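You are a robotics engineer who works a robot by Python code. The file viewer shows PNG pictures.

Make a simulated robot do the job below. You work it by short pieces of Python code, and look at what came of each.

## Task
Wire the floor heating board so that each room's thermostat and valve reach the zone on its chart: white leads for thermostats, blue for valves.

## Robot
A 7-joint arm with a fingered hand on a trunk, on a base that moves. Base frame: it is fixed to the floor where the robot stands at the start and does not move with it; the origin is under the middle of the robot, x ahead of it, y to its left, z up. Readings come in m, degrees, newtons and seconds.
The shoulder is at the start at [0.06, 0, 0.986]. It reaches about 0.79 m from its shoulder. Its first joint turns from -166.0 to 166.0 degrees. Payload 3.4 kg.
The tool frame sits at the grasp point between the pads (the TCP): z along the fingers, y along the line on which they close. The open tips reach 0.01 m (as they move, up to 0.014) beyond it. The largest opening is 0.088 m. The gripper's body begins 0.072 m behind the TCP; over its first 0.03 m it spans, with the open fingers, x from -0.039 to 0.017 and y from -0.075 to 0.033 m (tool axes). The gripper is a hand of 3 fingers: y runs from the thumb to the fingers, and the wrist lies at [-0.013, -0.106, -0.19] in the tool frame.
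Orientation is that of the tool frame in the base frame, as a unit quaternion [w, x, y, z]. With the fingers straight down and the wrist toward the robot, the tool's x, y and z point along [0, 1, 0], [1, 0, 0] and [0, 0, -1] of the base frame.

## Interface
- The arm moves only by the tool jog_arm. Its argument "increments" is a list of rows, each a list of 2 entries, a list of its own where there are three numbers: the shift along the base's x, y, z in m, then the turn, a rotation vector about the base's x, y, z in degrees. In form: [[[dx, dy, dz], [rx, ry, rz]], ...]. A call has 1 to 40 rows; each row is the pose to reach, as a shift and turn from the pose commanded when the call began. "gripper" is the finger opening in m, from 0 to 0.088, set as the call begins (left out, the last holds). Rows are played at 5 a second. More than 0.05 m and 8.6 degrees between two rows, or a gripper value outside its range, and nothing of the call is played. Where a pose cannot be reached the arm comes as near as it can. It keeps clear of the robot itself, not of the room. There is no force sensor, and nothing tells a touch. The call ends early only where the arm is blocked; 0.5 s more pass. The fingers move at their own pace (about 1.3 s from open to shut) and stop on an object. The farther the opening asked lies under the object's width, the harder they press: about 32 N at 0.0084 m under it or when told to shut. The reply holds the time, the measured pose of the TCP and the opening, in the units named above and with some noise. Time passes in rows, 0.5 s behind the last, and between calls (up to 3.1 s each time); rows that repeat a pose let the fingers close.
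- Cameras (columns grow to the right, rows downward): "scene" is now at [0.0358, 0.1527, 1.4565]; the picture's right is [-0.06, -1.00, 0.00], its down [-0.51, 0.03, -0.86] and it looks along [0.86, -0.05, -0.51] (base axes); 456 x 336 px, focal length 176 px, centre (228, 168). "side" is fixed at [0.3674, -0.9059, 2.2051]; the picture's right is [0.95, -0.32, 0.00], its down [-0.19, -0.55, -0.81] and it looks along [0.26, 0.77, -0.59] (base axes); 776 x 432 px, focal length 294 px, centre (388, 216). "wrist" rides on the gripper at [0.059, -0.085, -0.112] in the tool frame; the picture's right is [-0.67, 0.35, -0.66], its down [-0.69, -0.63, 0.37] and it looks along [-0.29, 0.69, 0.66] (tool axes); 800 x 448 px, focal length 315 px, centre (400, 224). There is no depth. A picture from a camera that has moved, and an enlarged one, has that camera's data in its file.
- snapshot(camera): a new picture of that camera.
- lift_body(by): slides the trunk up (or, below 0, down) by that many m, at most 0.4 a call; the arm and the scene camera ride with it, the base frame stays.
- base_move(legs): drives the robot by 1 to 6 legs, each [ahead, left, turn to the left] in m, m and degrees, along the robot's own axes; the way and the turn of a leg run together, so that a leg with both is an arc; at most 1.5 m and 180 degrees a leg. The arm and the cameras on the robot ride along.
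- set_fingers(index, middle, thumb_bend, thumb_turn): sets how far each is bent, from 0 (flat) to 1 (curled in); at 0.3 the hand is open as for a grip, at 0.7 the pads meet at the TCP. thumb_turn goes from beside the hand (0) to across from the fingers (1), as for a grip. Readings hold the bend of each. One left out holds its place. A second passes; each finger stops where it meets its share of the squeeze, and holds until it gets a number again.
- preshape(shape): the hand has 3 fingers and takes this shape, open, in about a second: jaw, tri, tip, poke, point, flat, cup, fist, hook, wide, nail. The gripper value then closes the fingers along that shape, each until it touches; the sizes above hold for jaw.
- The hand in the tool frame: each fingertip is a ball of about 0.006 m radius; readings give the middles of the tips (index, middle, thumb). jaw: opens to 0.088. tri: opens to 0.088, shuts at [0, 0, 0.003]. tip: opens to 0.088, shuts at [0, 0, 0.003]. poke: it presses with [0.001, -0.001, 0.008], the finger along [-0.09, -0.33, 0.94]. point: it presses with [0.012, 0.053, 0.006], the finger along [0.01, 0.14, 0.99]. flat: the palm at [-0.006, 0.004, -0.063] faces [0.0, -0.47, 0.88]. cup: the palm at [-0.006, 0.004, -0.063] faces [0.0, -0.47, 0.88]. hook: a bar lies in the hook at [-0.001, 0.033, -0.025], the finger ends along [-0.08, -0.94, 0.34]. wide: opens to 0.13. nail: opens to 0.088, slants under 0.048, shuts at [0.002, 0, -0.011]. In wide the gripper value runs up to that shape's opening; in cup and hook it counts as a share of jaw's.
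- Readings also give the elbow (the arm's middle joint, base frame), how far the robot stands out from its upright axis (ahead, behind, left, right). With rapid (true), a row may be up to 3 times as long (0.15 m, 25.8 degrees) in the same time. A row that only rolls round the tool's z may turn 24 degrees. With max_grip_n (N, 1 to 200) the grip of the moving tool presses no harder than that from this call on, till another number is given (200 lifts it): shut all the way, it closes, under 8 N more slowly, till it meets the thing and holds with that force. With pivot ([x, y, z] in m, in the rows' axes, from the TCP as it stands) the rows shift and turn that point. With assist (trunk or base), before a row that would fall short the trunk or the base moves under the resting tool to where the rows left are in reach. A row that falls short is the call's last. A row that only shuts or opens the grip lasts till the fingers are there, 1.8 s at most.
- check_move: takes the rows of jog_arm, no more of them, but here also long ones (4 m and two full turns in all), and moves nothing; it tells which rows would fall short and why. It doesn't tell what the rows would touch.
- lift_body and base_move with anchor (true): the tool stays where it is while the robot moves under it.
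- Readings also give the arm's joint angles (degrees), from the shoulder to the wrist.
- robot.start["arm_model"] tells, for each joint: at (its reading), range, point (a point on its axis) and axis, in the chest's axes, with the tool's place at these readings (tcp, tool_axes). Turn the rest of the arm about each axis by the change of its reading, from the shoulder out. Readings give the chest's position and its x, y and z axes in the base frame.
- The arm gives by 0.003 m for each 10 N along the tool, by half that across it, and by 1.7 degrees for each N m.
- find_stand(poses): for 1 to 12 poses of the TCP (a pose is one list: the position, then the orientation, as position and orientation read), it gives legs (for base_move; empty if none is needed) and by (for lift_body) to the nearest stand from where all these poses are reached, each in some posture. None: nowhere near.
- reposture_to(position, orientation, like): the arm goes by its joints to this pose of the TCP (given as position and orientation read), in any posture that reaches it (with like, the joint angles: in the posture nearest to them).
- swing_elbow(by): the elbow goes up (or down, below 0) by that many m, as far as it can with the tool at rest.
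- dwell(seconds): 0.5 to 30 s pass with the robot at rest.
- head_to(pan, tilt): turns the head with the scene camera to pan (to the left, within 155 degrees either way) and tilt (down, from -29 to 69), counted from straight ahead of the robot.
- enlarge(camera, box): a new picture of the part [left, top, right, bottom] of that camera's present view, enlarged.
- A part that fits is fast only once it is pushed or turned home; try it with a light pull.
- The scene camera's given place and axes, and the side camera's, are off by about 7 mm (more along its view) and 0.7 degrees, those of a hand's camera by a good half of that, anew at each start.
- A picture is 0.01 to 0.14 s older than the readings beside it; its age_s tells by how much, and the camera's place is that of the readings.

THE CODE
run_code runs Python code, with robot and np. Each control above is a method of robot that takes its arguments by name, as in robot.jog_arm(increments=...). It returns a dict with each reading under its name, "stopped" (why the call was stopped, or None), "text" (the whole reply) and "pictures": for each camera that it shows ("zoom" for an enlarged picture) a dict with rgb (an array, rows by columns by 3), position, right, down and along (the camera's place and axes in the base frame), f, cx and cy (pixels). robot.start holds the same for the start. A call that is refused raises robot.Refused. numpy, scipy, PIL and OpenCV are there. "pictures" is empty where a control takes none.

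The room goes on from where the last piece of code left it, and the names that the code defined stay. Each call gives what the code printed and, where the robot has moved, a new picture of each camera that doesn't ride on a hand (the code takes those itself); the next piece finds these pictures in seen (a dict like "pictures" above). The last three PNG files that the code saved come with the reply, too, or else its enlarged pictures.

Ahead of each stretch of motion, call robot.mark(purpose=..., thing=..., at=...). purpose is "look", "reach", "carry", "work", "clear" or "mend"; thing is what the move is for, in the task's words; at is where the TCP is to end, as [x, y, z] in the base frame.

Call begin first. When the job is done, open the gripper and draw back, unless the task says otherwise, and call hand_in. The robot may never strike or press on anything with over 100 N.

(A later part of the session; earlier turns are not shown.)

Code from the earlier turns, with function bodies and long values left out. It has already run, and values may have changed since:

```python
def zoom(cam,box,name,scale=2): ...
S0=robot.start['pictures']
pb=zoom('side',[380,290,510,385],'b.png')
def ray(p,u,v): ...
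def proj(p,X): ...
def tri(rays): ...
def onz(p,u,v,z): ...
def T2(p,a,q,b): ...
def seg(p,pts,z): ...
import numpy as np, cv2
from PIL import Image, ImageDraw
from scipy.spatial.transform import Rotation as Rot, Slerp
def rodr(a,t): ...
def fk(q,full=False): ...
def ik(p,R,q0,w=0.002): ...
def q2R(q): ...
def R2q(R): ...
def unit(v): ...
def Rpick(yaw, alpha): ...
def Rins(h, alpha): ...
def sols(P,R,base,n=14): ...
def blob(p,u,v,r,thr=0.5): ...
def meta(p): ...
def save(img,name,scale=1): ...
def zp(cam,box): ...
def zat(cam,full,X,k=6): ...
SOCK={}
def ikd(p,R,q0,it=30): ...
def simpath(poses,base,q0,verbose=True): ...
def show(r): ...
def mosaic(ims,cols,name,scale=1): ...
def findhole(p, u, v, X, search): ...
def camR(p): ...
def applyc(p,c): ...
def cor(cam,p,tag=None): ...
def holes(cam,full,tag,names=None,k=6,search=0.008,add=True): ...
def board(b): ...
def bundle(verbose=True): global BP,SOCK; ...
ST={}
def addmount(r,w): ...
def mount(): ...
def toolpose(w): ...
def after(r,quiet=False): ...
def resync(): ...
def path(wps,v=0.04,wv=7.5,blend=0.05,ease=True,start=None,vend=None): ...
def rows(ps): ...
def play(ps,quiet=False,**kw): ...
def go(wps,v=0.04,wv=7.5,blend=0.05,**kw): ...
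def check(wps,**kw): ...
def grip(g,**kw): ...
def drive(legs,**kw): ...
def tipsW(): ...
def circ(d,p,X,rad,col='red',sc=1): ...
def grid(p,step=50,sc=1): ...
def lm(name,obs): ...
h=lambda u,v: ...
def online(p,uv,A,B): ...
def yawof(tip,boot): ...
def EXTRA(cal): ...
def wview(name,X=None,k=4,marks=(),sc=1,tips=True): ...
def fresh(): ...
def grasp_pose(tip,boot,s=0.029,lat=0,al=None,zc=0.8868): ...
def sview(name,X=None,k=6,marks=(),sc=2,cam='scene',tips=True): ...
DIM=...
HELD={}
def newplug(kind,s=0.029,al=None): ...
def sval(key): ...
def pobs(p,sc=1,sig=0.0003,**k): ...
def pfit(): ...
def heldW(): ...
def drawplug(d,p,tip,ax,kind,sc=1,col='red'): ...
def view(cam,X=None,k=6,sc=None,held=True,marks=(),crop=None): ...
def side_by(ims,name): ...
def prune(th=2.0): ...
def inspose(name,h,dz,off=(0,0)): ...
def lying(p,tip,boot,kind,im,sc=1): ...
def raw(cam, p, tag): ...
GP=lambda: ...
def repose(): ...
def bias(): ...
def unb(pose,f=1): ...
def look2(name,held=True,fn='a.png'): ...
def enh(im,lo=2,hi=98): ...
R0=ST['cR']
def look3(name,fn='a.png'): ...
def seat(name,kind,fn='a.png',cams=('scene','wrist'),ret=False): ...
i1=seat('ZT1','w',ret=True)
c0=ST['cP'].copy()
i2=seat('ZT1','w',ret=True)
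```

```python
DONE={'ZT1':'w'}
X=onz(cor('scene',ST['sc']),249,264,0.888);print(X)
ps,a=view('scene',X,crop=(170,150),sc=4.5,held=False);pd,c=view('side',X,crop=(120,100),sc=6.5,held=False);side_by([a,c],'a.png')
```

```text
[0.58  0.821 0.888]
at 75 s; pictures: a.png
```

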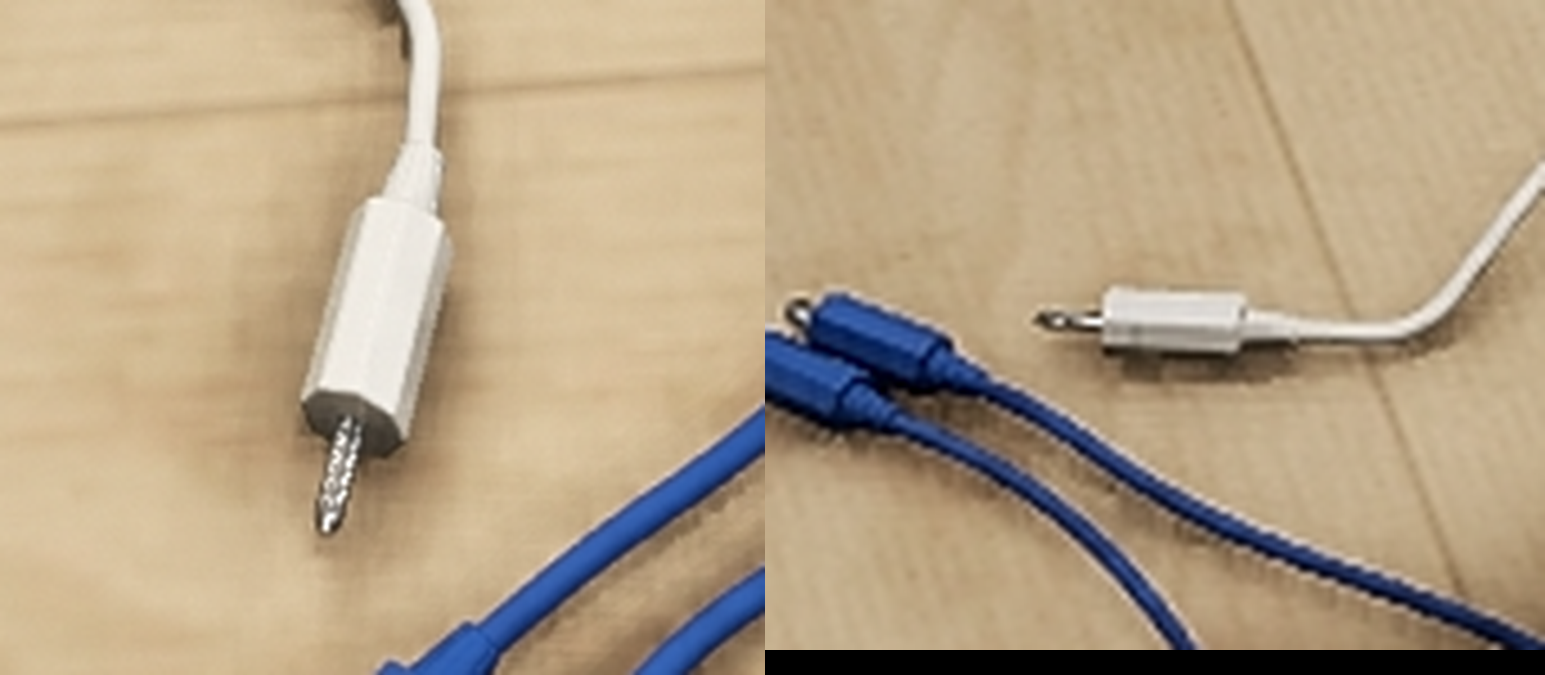

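```python
tC,e1=tri([ray(ps,325/4.5,535/4.5),ray(pd,(1035-765)/6.5,321/6.5)]);bC,e2=tri([ray(ps,422/4.5,150/4.5),ray(pd,(1297-765)/6.5,328/6.5)])
print(tC,e1,bC,e2,np.linalg.norm(tC-bC),yawof(tC,bC))
AL=38;GC=np.array([0.0003,-0.001,0.003]);ZA=0.8872
# the commanded pose, less the steady offset seen in free air
ST['cP']=ST['cP']+[0.0028,-0.0022,-0.0005]
HELD.clear()
Pg,Rg=grasp_pose(tC,bC,s=0.031,zc=ZA)
c0,R0=ST['cP'].copy(),ST['cR'].copy()
back=c0-R0[:,2]*0.04+[0,0,0.015]
sl=Slerp([0,1],Rot.from_matrix([R0,Rg]))
wp=[(back,R0),(np.array([0.76,0.79,1.07]),sl(0.2).as_matrix()),(Pg+[0,0,0.11],sl(0.9).as_matrix()),(Pg+[0,0,0.025],Rg)]
ps_=[(c0-[0,0,0.0025],R0)]*2+path(wp,blend=0.03,start=(c0-[0,0,0.0025],R0))
r=robot.check_move(increments=rows(ps_));print(r['text'],len(ps_))
if 'every row' in r['text']:
    robot.mark(purpose='clear',thing='white lead',at=back.tolist())
    play(ps_[:5],gripper=0.028,quiet=True) if False else None
    robot.mark(purpose='reach',thing='white lead',at=Pg.tolist())
    play(ps_,gripper=0.024);print(ST['r']['fingertips'])
    pw,b=view('wrist',(tC+bC)/2+[0,0,0.008],k=3.5);lying(pw,tC,bC,'w',b);side_by([b]+seat('ZT1','w',cams=('scene','side'),ret=True),'a.png')
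```

```text
[0.5582 0.8319 0.8871] [np.float64(0.00010704752018546146), np.float64(0.00010704752018556965)] [0.604  0.8127 0.8882] [np.float64(7.980961038419952e-05), np.float64(7.980961038436174e-05)] 0.049720104644874134 157.2413942415846
every row is in reach
fingertips at the last pose, as now bent (base frame): [[0.587, 0.815, 0.911], [0.612, 0.81, 0.958], [0.591, 0.833, 0.914]] 21
t 79.4 P [0.5877 0.8184 0.9172] gap 0.0244 q [-19  37  -5  78 -10 114 112] | off mm [-0.2  0.   2.5] deg [ 0.1 -0.1  0.3]
[[-0.0002, 0.0186, 0.0041], [-0.0068, -0.0036, -0.0394], [0.0002, -0.0187, 0.0019]]
at 79 s; pictures: scene, side, a.png
```

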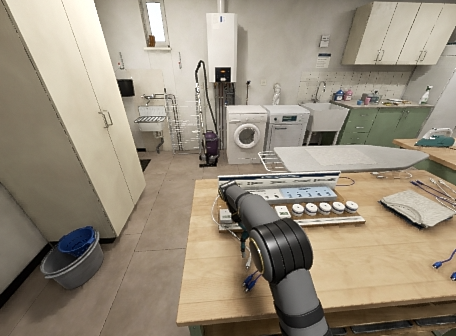

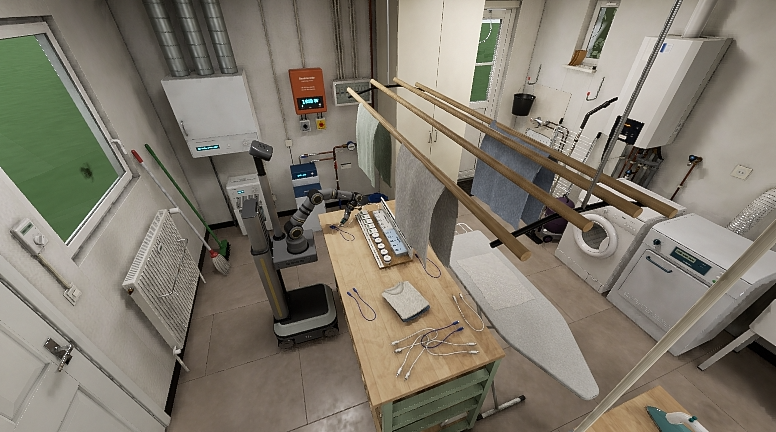

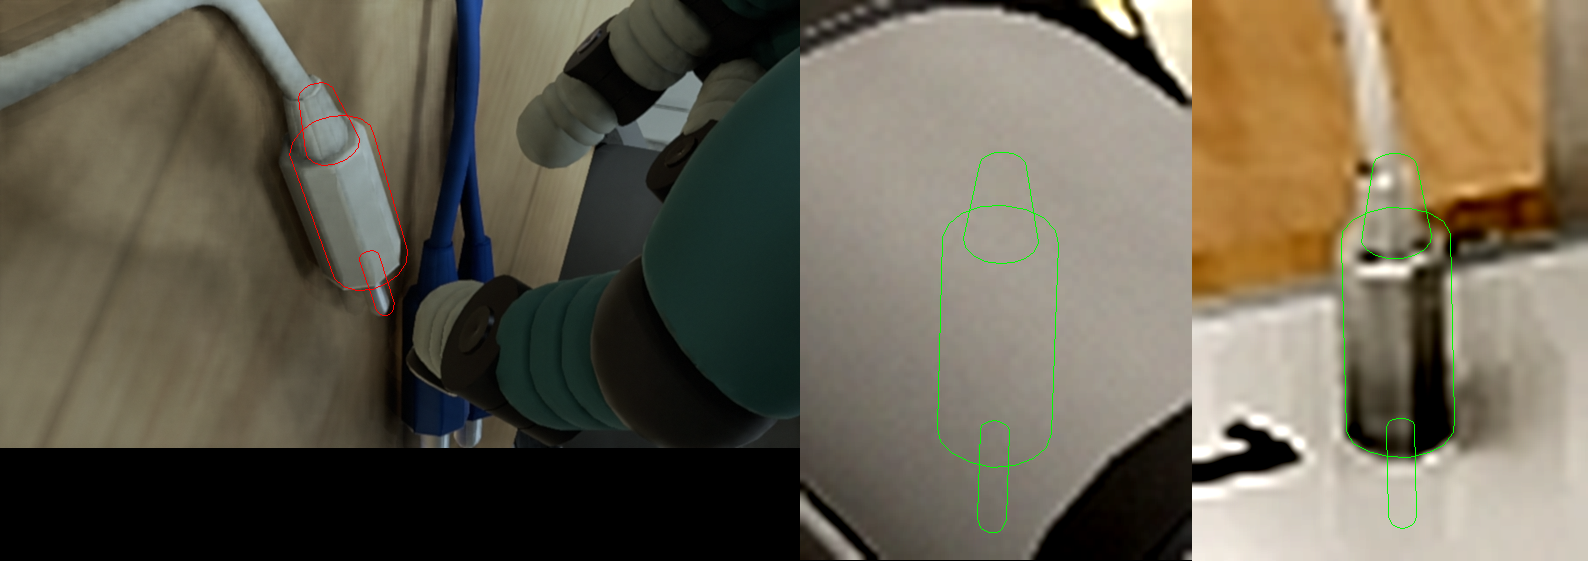

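```python
def pinch(Pg,Rg,force=7,press=0.003,dz=-0.001,lift=0.02,dbg=True):
    go([(Pg+[0,0,dz],Rg)],v=0.01,quiet=not dbg)
    if dbg: print(np.round(tipsW()[0],4),np.round(tipsW()[2],4));_,a=view('wrist',GP(),k=6,crop=(400,448),held=False)
    c0=ST['cP'].copy()
    play([(c0,Rg)]*2+[(c0-[0,0,press*f],Rg) for f in (0.1,0.25,0.45,0.65,0.85,1,1)],gripper=0.0,max_grip_n=force)
    print(ST['r']['fingertips'],np.round(tipsW()[0],4),np.round(tipsW()[2],4))
    if dbg: _,b=view('wrist',GP(),k=6,crop=(400,448),held=False);return [a,b]
ims=pinch(Pg,Rg)
side_by(ims,'a.png')
```

```text
t 80.5 P [0.5881 0.8191 0.8893] gap 0.0245 q [-19  39  -5  80 -10 111 112] | off mm [0.2 0.8 0.6] deg [ 0.1 -0.2  0.4]
[0.5785 0.803  0.8861] [0.5943 0.8368 0.8877]
t 82.7 P [0.5865 0.8174 0.8894] gap 0.0072 q [-19  40  -6  79 -10 111 112] | off mm [-1.4 -1.   3.7] deg [-0.2  0.   0.4]
[[-0.0003, 0.0089, 0.0034], [-0.0073, -0.0027, -0.0466], [-0.0001, -0.0108, 0.0018]] [0.5809 0.81   0.887 ] [0.5895 0.8278 0.888 ]
at 83 s; pictures: scene, side, a.png
```

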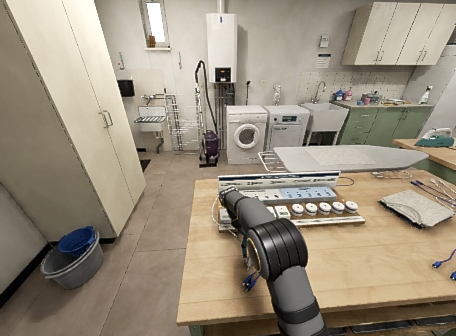

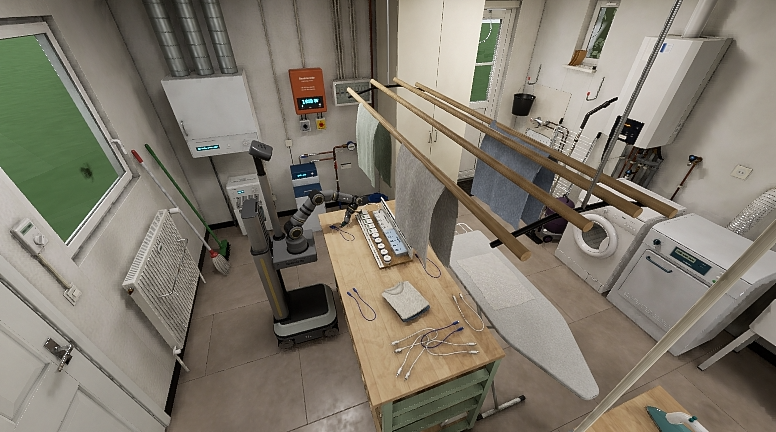

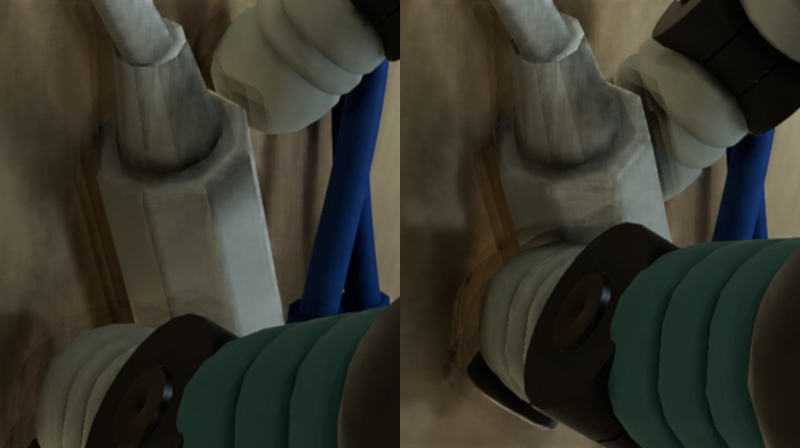

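```python
c0,R0=ST['cP'].copy(),ST['cR'].copy()
R1=Rins(40,AL);sl=Slerp([0,1],Rot.from_matrix([R0,R1]))
wp=[(c0+[0,0,0.03],R0),(np.array([0.65,0.80,1.0]),sl(0.5).as_matrix()),(np.array([0.765,0.772,1.0]),R1)]
r=check(wp,v=0.03,wv=6.5)
if 'every row' in r['text']:
    robot.mark(purpose='carry',thing='white lead',at=(SOCK['T3']+[0,0,0.016]).tolist())
    go(wp,v=0.03,wv=6.5,blend=0.03);print(ST['r']['fingertips'])
def three(fn='a.png',held=False):
    X=GP()-[0,0,0.008]
    ps,a=view('scene',X,crop=(90,110),sc=5,held=held);pd,c=view('side',X,crop=(50,61),sc=9,held=held);pw,b=view('wrist',GP(),k=5,crop=(450,448),held=held)
    side_by([enh(a,1,99.5),enh(c,1,99.5),b],fn);return ps,pd,pw
ps,pd,pw=three()
```

```text
every row is in reach
fingertips at the last pose, as now bent (base frame): [[0.773, 0.767, 0.997], [0.732, 0.746, 1.023], [0.759, 0.781, 0.999]]
t 88.3 P [0.7659 0.7712 0.9982] gap 0.0058 q [-84   4 -85 123 -15  -4  84] | off mm [ 0.9 -0.8 -1.8] deg [-0.2 -0.3  0.1]
[[0.0012, 0.009, 0.0034], [-0.0071, -0.0028, -0.046], [-0.0007, -0.0116, 0.003]]
at 88 s; pictures: scene, side, a.png
```

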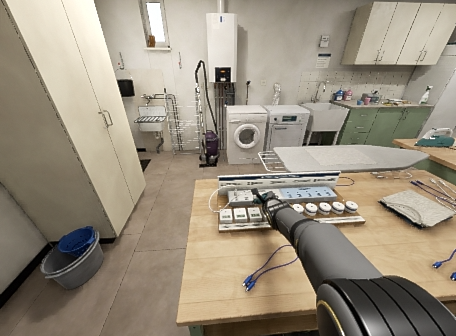

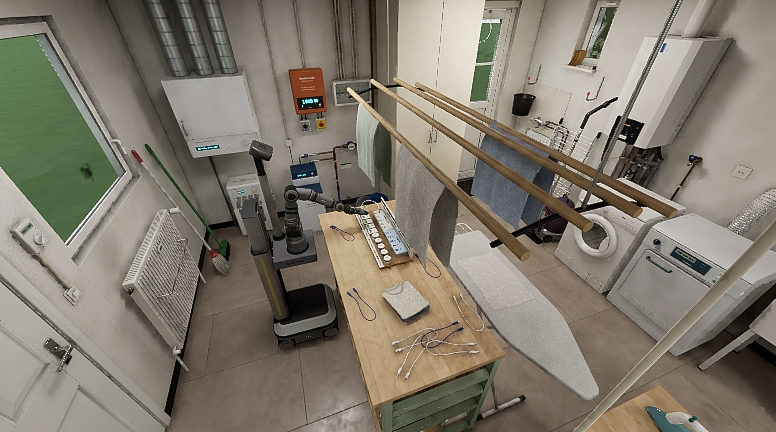

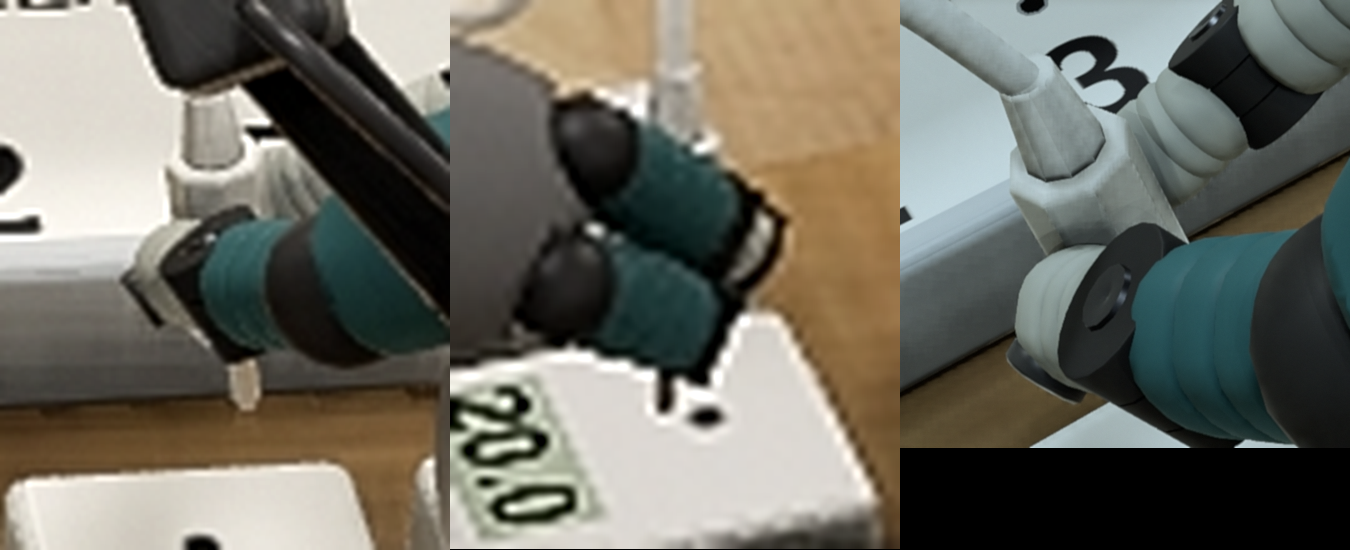

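```python
newplug('w',s=0.029)
pobs(ps,5,tip=(248,410));pobs(pd,9,sig=0.0004,tip=(214,412));pobs(pd,9,sig=0.0008,boot=(227,75));pobs(pw,1,boot=(130,76),rear=(168,157));pfit();print(heldW())
three('b.png',True)
def hover(name,h,dz=0.004,via=None):
    dp,dR=bias();P1,R1=inspose(name,h,dz);b=np.array([dp[0]*.7,dp[1]*.7,0.0012])
    wp=([(P1-b+[0,0,via],R1)] if via else [])+[(P1-b,R1)]
    go(wp,v=0.018,blend=0.015);print(ST['r']['fingertips'])
def look4(name,fn='a.png'):
    X=SOCK[name]+[0,0,0.006]
    ps,a=view('scene',X,crop=(36,44),sc=11,held=False);a=enh(a,8,99);a2=a.copy();drawplug(ImageDraw.Draw(a2),ps,*heldW(),HELD['kind'],11)
    pd,c=view('side',X,crop=(22,27),sc=18,held=False);c=enh(c,3,99);d=ImageDraw.Draw(c);drawplug(d,pd,*heldW(),HELD['kind'],18);circ(d,pd,SOCK[name],0.0003,'lime',18)
    pw,b=view('wrist',GP(),k=4.5,crop=(380,448),marks=[SOCK[name]]);side_by([a,a2,c,b],fn)
    t,d=heldW();print('tip-hole mm',np.round((t-SOCK[name])*1e3,1),'axis',d);return ps,pd,pw
hover('T3',40,via=0.02);ps,pd,pw=look4('T3')
```

```text
tip(tool) mm [-24.6  -1.2  15.8] sd [0.2 0.3 0.4] side 2.5 pitch 12.2 deg s 27.9 res [-0.5 -0.1 -0.1  1.3 -0.  -1.  -0.3  0.7  0.6 -1.4 -1.4 -0.2 -0.4  0.5  1.1]
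(array([0.7632, 0.7703, 0.9691]), array([-0.1264, -0.1714, -0.9771]))
t 89.8 P [0.782  0.7661 0.9563] gap 0.0075 q [-46  18 -54 126 -25 -30 108] | off mm [-0.3  0.8 -0.4] deg [-0.4 -0.5 -0.1]
[[0.0012, 0.009, 0.0034], [-0.0073, -0.0034, -0.045], [0.0004, -0.0118, 0.0016]]
tip-hole mm [-0.6  1.1  2.4] axis [ 0.0093 -0.0078 -0.9999]
at 90 s; pictures: scene, side, b.png, a.png
```

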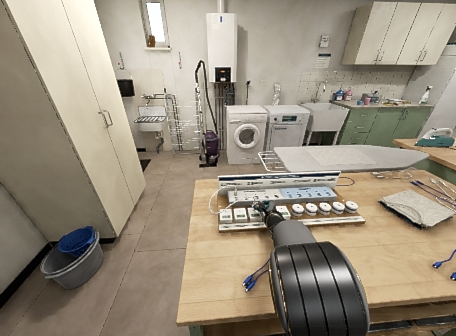

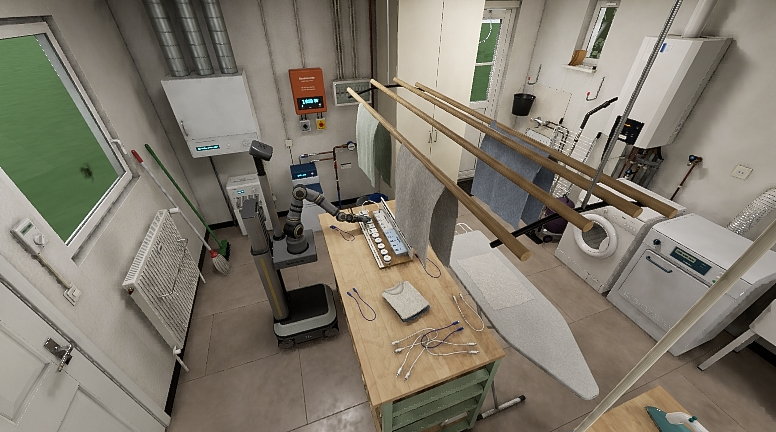

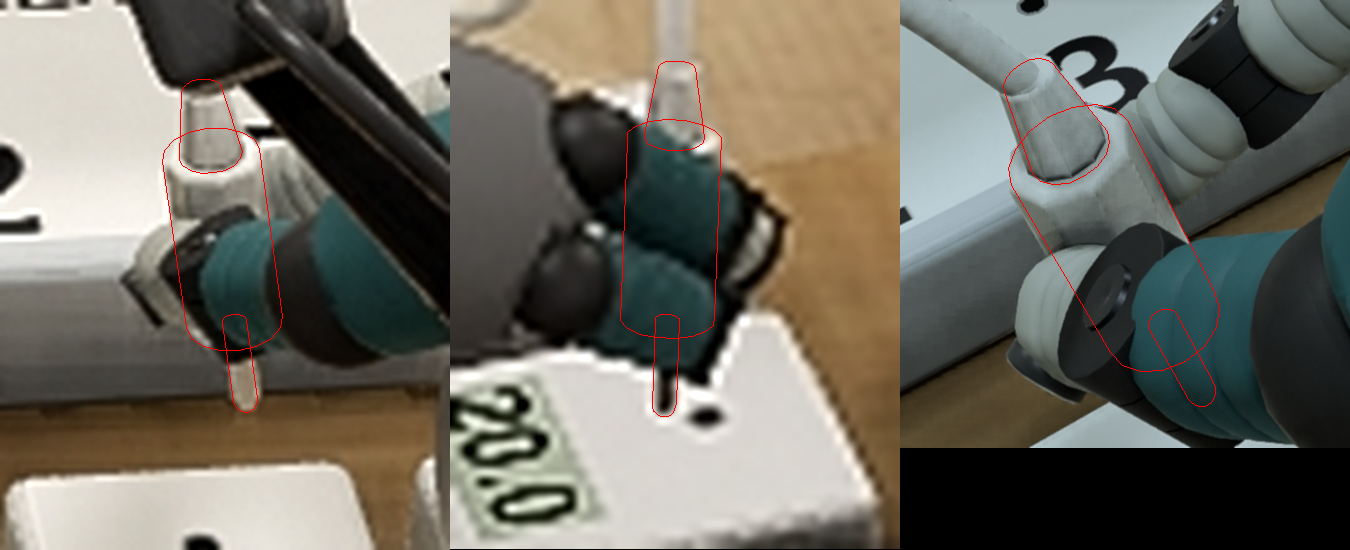

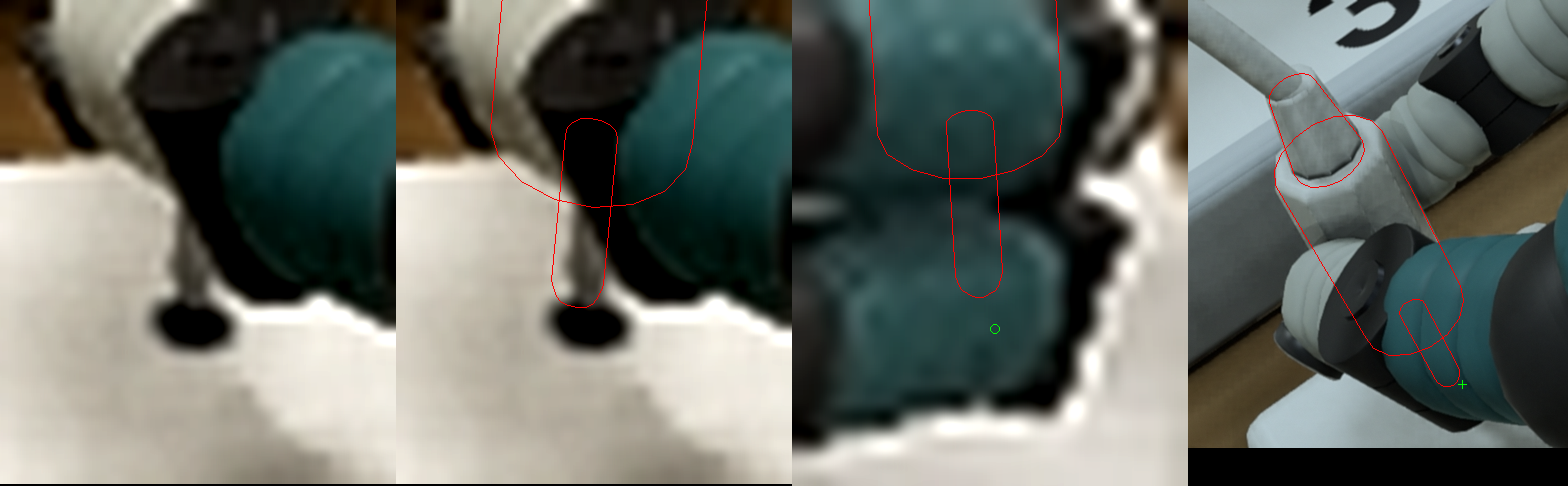

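```python
def retip(p,sc,uv,sig=0.0002):
    # slide the modelled tip across the line of sight onto the seen tip
    t,d=heldW();o,r_=ray(p,uv[0]/sc,uv[1]/sc);X=o+r_*((t-o)@r_);dt=ST['R'].T@(X-t);HELD['tip']=HELD['tip']+dt;print('retip',np.round((X-t)*1e3,1))
def enter(name,depth=0.007):
    t,d=heldW();dP=SOCK[name]-t;c0,R0=ST['cP'].copy(),ST['cR'].copy();print('shift',np.round(dP*1e3,1))
    robot.mark(purpose='work',thing=('white' if HELD['kind']=='w' else 'blue')+' lead',at=(ST['P']+dP-[0,0,DIM[HELD['kind']]['pin']]).tolist())
    zs=[dP[2]*0.3,dP[2]*0.7]+list(dP[2]-np.linspace(0.0005,depth+0.001,4))
    play([(c0+[dP[0],dP[1],z],R0) for z in zs]);print(ST['r']['fingertips'],np.round((heldW()[0]-SOCK[name])*1e3,1))
def home(name,over=0.005,force=14):
    t,d=heldW();need=(t-SOCK[name])[2]+DIM[HELD['kind']]['pin']+over;c0,R0=ST['cP'].copy(),ST['cR'].copy()
    n=int(np.ceil(need/0.0025))
    play([(c0-[0,0,need*(i+1)/n],R0) for i in range(n)],max_grip_n=force);print(ST['r']['fingertips'],np.round((heldW()[0]-SOCK[name])*1e3,1))
retip(ps,11,(191,306));enter('T3');ps,pd,pw=look4('T3')
```

```text
retip [-0.3 -0.7 -0.2]
shift [ 1.  -0.5 -2.2]
t 91.6 P [0.7823 0.7651 0.9484] gap 0.0066 q [-45  20 -53 126 -24 -32 108] | off mm [-1.   0.2  1.9] deg [-0.3 -0.6 -0.1]
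[[0.0012, 0.009, 0.0034], [-0.0073, -0.0034, -0.045], [0.0008, -0.0108, 0.0018]] [-0.7 -0.5 -5.6]
tip-hole mm [-0.7 -0.5 -5.6] axis [ 0.0098 -0.006  -0.9999]
at 92 s; pictures: scene, side, a.png
```

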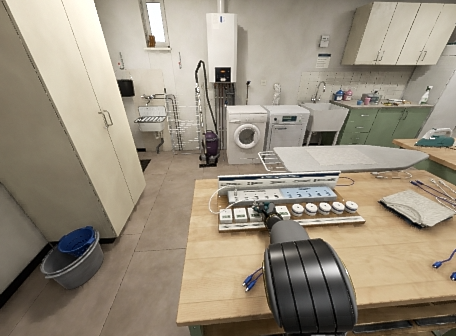

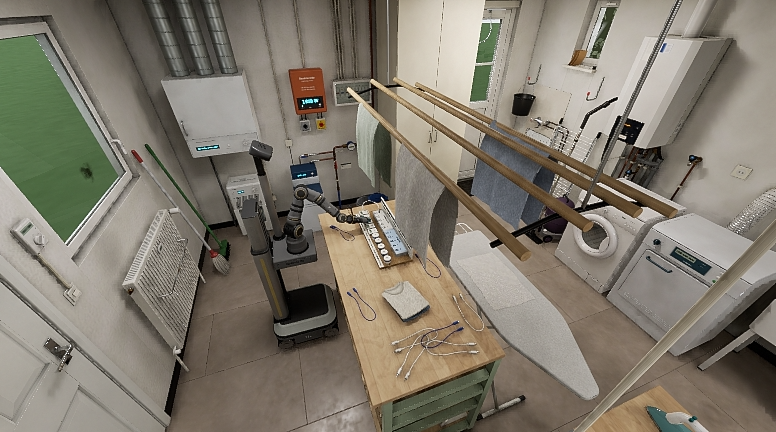

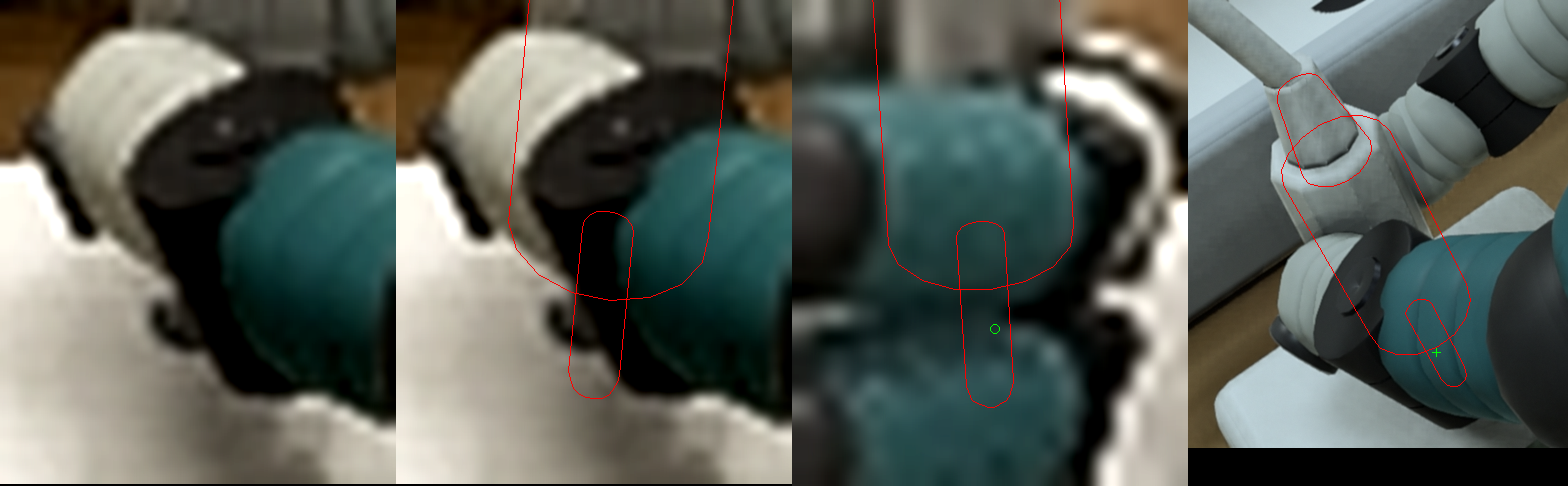

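```python
home('T3');seat('T3','w',cams=('scene','side','wrist'))
```

```text
t 93.4 P [0.7832 0.7635 0.9376] gap 0.0052 q [-44  22 -52 126 -23 -34 109] | off mm [-0.1 -1.4  4.5] deg [-0.3 -0.6 -0.1]
[[0.0007, 0.0074, 0.0045], [-0.0074, -0.0027, -0.0483], [0.0023, -0.0113, 0.0031]] [  0.3  -2.1 -16.5]
at 93 s; pictures: scene, side, a.png
```

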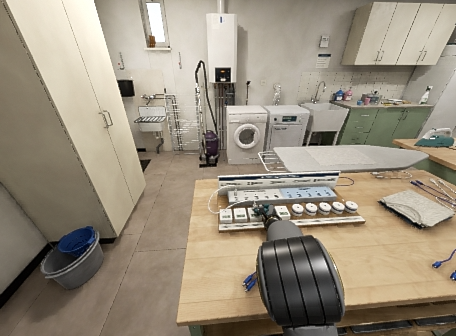

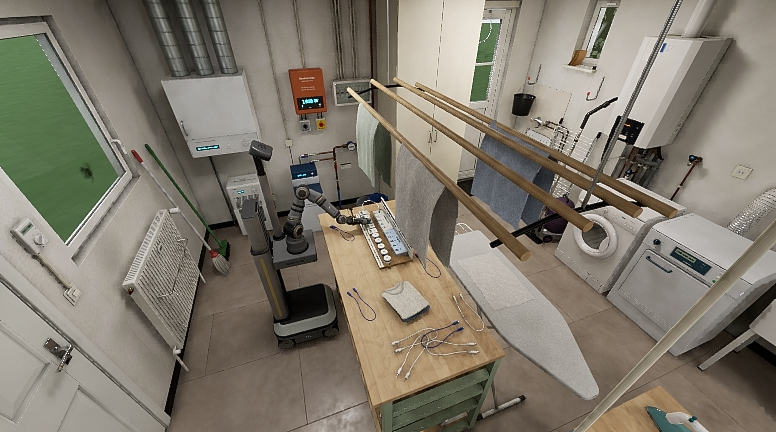

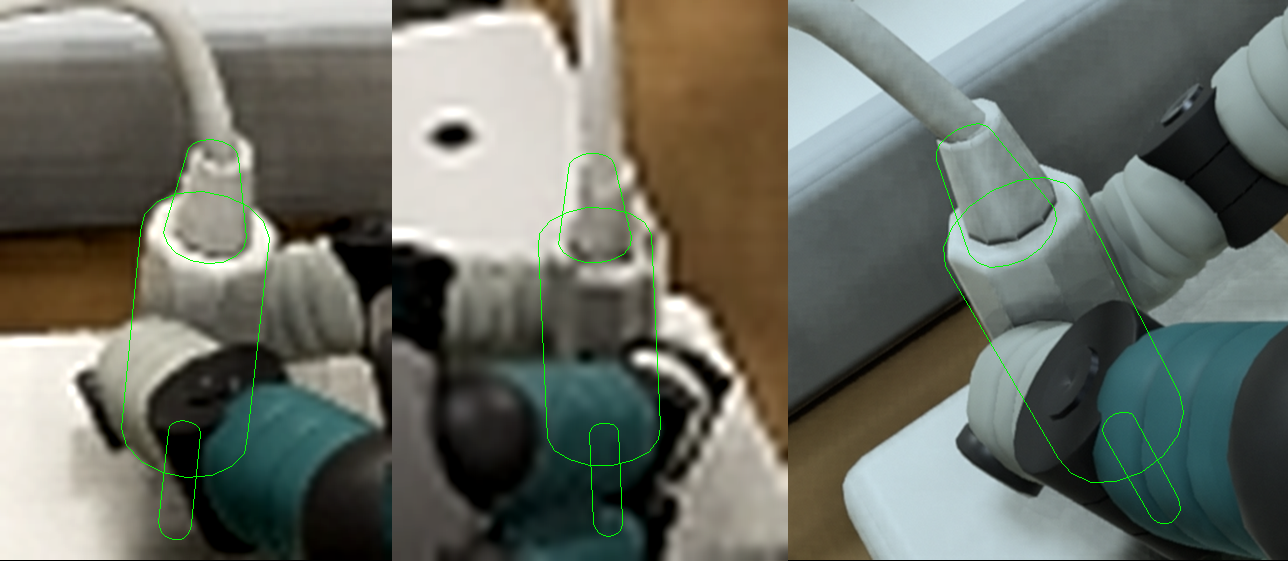

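```python
def release(extra=0.0,unload=0.003,g=0.024):
    c0,R0=ST['cP'].copy(),ST['cR'].copy()
    back=c0+[0,0,unload]-R0[:,2]*0.04+[0,0,0.012]
    return [(c0+[0,0,unload],R0)]*2,(back,R0)
c0,R0=ST['cP'].copy(),ST['cR'].copy()
play([(c0-[0,0,0.001],R0)]);HELD.clear();DONE['T3']='w'
pre,back=release(unload=0.004)
Rt=Rpick(-19,45)
sl=Slerp([0,1],Rot.from_matrix([R0,Rt]))
wp=[back,(np.array([0.72,0.72,1.06]),sl(0.25).as_matrix()),(np.array([0.76,0.72,1.12]),Rt)]
ps_=pre+path(wp,blend=0.03,start=pre[-1])
r=robot.check_move(increments=rows(ps_));print(r['text'],len(ps_))
if 'every row' in r['text']:
    robot.mark(purpose='clear',thing='white lead',at=wp[-1][0].tolist())
    play(ps_,gripper=0.024)
    side_by(seat('ZT1','w',cams=('scene','side'),ret=True)+seat('T3','w',cams=('scene','side'),ret=True),'a.png')
    view('scene',np.array([0.8,0.84,0.93]),k=4,held=False)[1].save('b.png')
zb=zp('scene',[150,290,330,336]);save(zb['rgb'],'c.png',2)
```

```text
t 93.9 P [0.783  0.7634 0.9375] gap 0.0051 q [-44  22 -52 126 -23 -34 109] | off mm [-0.3 -1.4  5.4] deg [-0.2 -0.6 -0.1]
every row is in reach
fingertips at the last pose, as now bent (base frame): [[0.765, 0.726, 1.116], [0.732, 0.727, 1.16], [0.758, 0.708, 1.117]] 24
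t 99.2 P [0.7595 0.7217 1.1209] gap 0.0225 q [ -54    9  -76   90 -122  -57   54] | off mm [-0.5  1.7  0.9] deg [-0.2  0.   0.4]
at 99 s; pictures: scene, side, a.png, b.png, c.png
```

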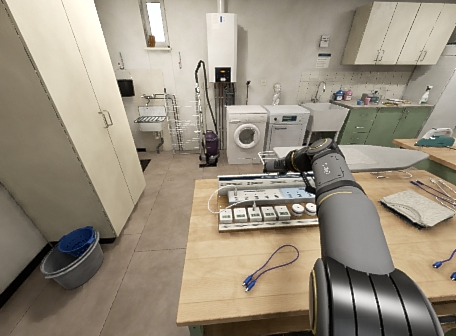

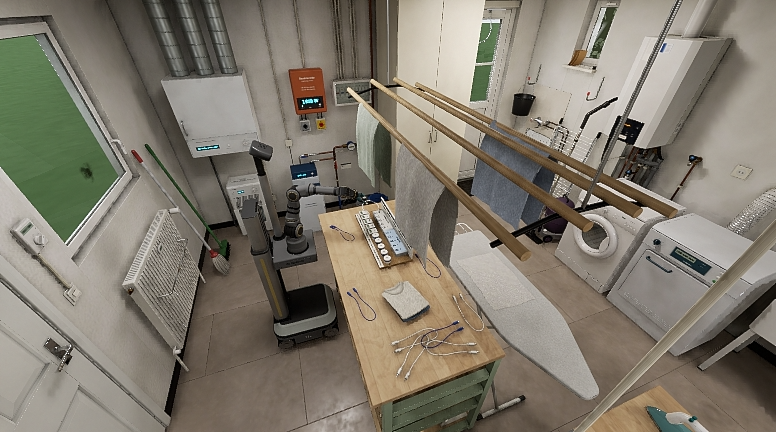

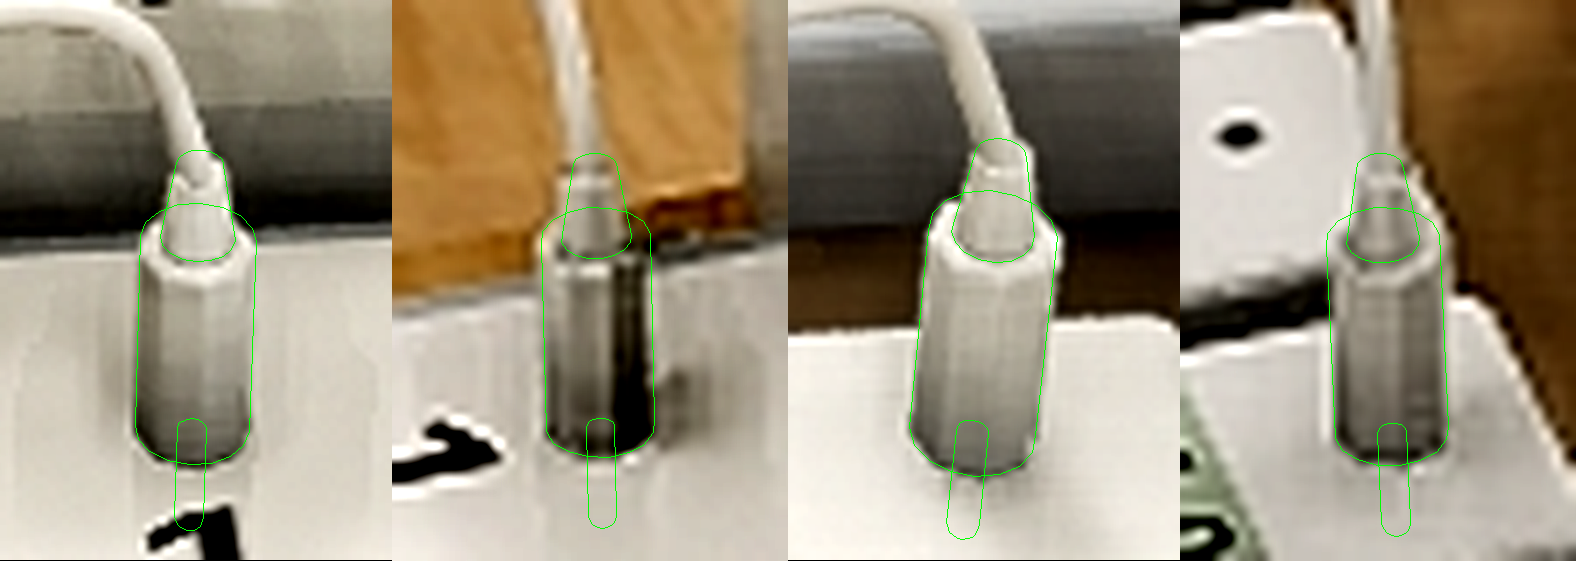

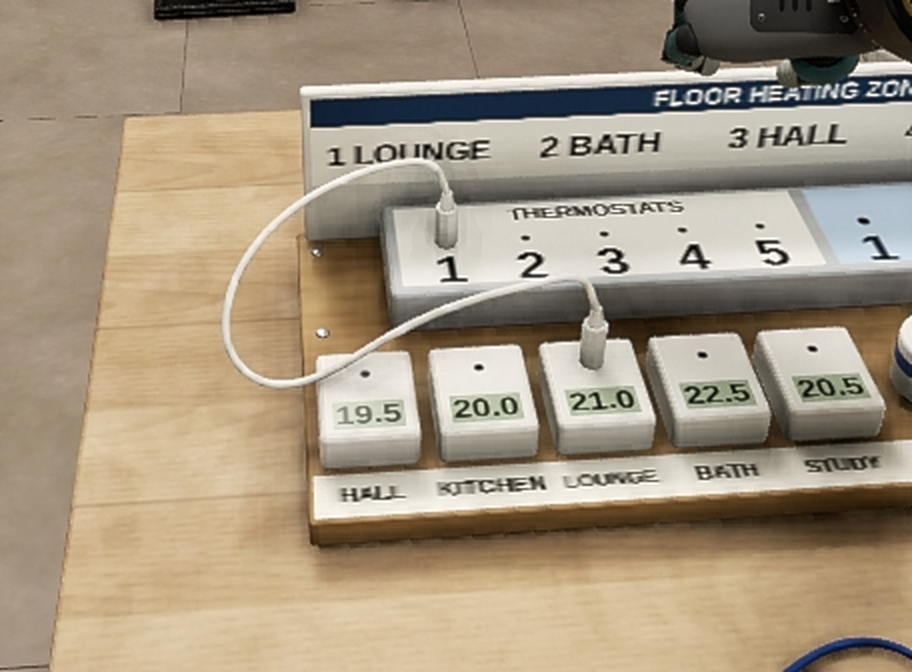

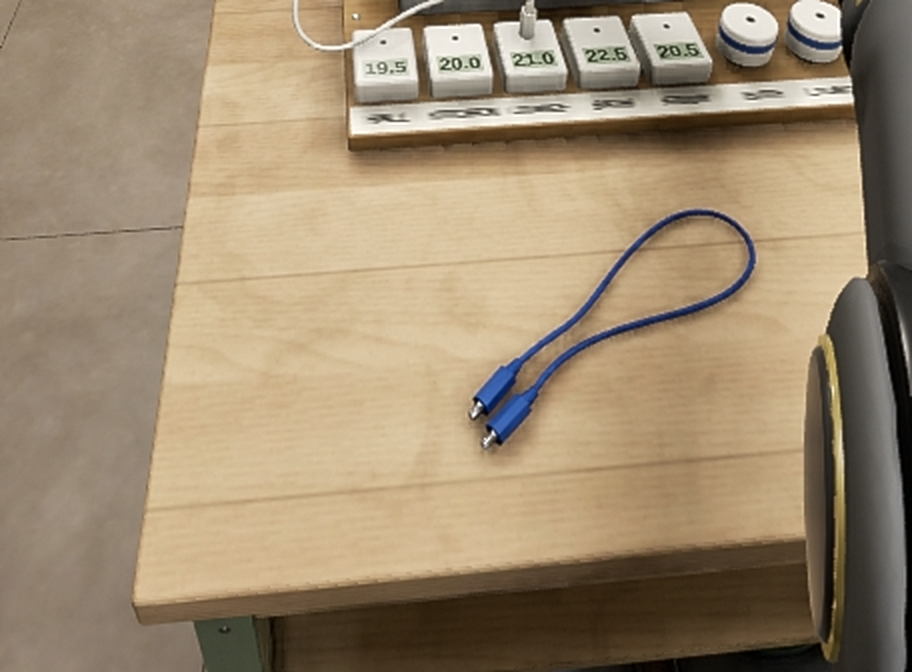

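```python
DIM['w']['body']=0.0253
def basepose():
    c=ST['sc'];a0=np.arctan2(S0['scene']['along'][1],S0['scene']['along'][0]);a=np.arctan2(c['along'][1],c['along'][0]);th=a-a0
    o=rodr([0,0,1],th)@S0['scene']['position'];return c['position'][0]-o[0],c['position'][1]-o[1],np.degrees(th)
def leg(x,y,hd,frm=None):
    bx,by,bh=frm or basepose();t=np.radians(hd-bh);d=rodr([0,0,1],-np.radians(bh)-t/2)@np.array([x-bx,y-by,0])
    k=1 if abs(t)<1e-4 else (t/2)/np.sin(t/2);return [float(d[0]*k),float(d[1]*k),float(hd-bh)]
def driveto(*tg,**kw):
    b0=basepose();legs=[];f=b0
    for t in tg: legs.append(leg(*t,frm=f));f=t
    off=ST['P']-ST['cP'];r=robot.base_move(legs=legs,**kw);ST.pop('cP',None);after(r);resync()
    b1=basepose();ST['cP']=ST['cP']-rodr([0,0,1],np.radians(b1[2]-b0[2]))@off*0.7;print('base',np.round(b1,4))
print(basepose(),leg(0.215,-0.30,0))
print('leg front',onz(cor('scene',zb),225/2,630/2,0.80),onz(cor('scene',zb),135/2,603/2,0.8815))
robot.mark(purpose='reach',thing='white lead',at=[0.975,-0.30,0.89])
driveto((0.215,-0.30,0))
ps,a=view('scene',np.array([0.98,-0.25,0.888]),k=6,held=False);a.save('a.png')
view('scene',np.array([0.8,-0.22,0.888]),k=3,held=False)[1].save('b.png')
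```

```text
(np.float64(0.20291052668617057), np.float64(0.7571801402356992), np.float64(-0.7476509202495509)) [0.018986857848467067, -1.0570862616039, 0.7476509202495509]
leg front [0.4556 0.9931 0.8   ] [0.4429 1.029  0.8815]
t 104.5 P [ 0.7645 -0.339   1.1203] gap 0.0225 q [ -53    9  -76   90 -121  -58   54]
base [ 0.207  -0.3013 -0.814 ]
at 104 s; pictures: scene, side, a.png, b.png
```

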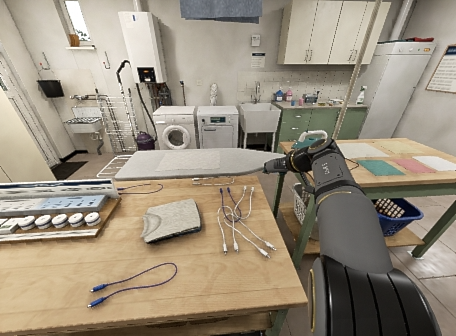

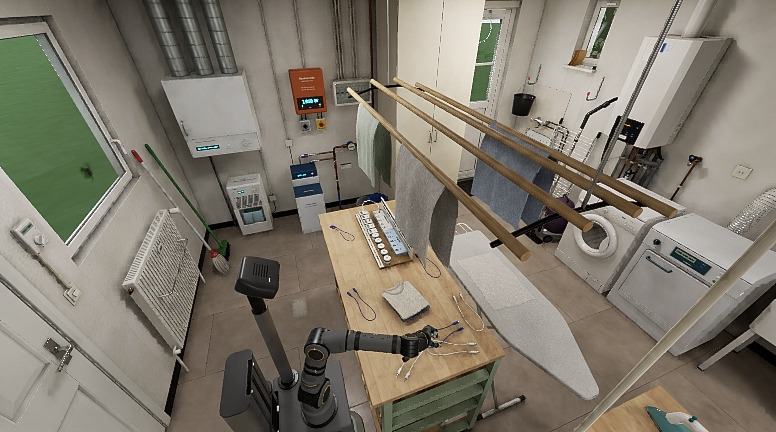

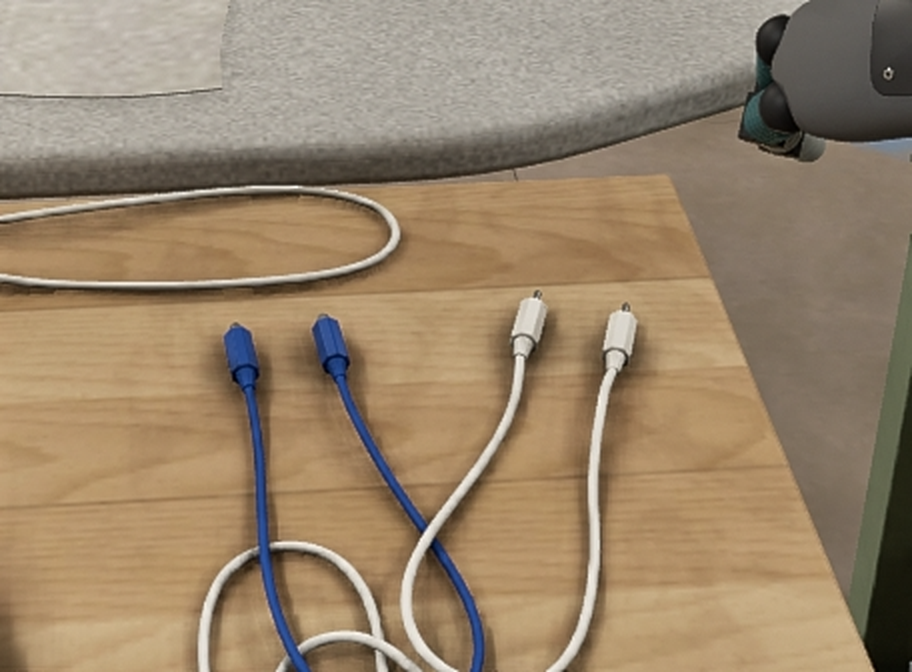

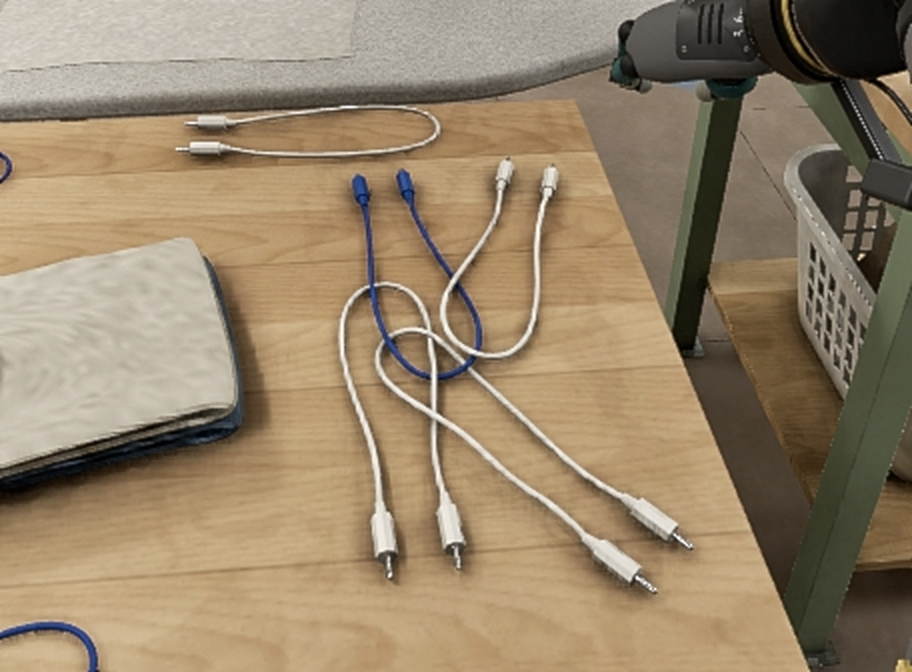

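```python
pbc=cor('side',pb)
tP,e1=tri([ray(ps,627/2,304/2),ray(pbc,1087/2,565/2)]);bP,e2=tri([ray(ps,614/2,368/2),ray(pbc,993/2,567/2)])
print(tP,e1,bP,e2,np.linalg.norm(tP-bP),yawof(tP,bP))
AL=45;ZA=0.8872
Pg,Rg=grasp_pose(tP,bP,s=0.032,zc=ZA)
wp=[(Pg+[-0.01,0,0.09],Rg),(Pg+[0,0,0.022],Rg)]
r=check(wp+[(Pg-[0,0,0.004],Rg)])
def tohover(wp,tip,boot,kind,**kw):
    go(wp,**kw);print(ST['r']['fingertips'])
    pw,b=view('wrist',(tip+boot)/2+[0,0,0.008],k=3.5);lying(pw,tip,boot,kind,b);b.save('a.png');return pw
if 'every row' in r['text']:
    robot.mark(purpose='reach',thing='white lead',at=Pg.tolist())
    pw=tohover(wp,tP,bP,'w')
```

```text
[ 1.0024 -0.3308  0.8875] [np.float64(0.00038064154094303546), np.float64(0.0003806415409426621)] [ 0.9561 -0.3165  0.8884] [np.float64(0.0006008640163923961), np.float64(0.0006008640163921981)] 0.04841664856145761 -17.069316764503846
every row is in reach
fingertips at the last pose, as now bent (base frame): [[0.978, -0.302, 0.882], [0.947, -0.314, 0.919], [0.967, -0.337, 0.884]]
t 106.8 P [ 0.9699 -0.3162  0.9101] gap 0.0225 q [ -8  68 -47  38 -86 -54  51] | off mm [-0.4  3.7 -1.4] deg [ 0.  -0.1  0.2]
[[0.0012, 0.0182, 0.0045], [-0.0077, -0.0036, -0.0401], [0.0006, -0.0199, 0.0032]]
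at 107 s; pictures: scene, side, a.png
```

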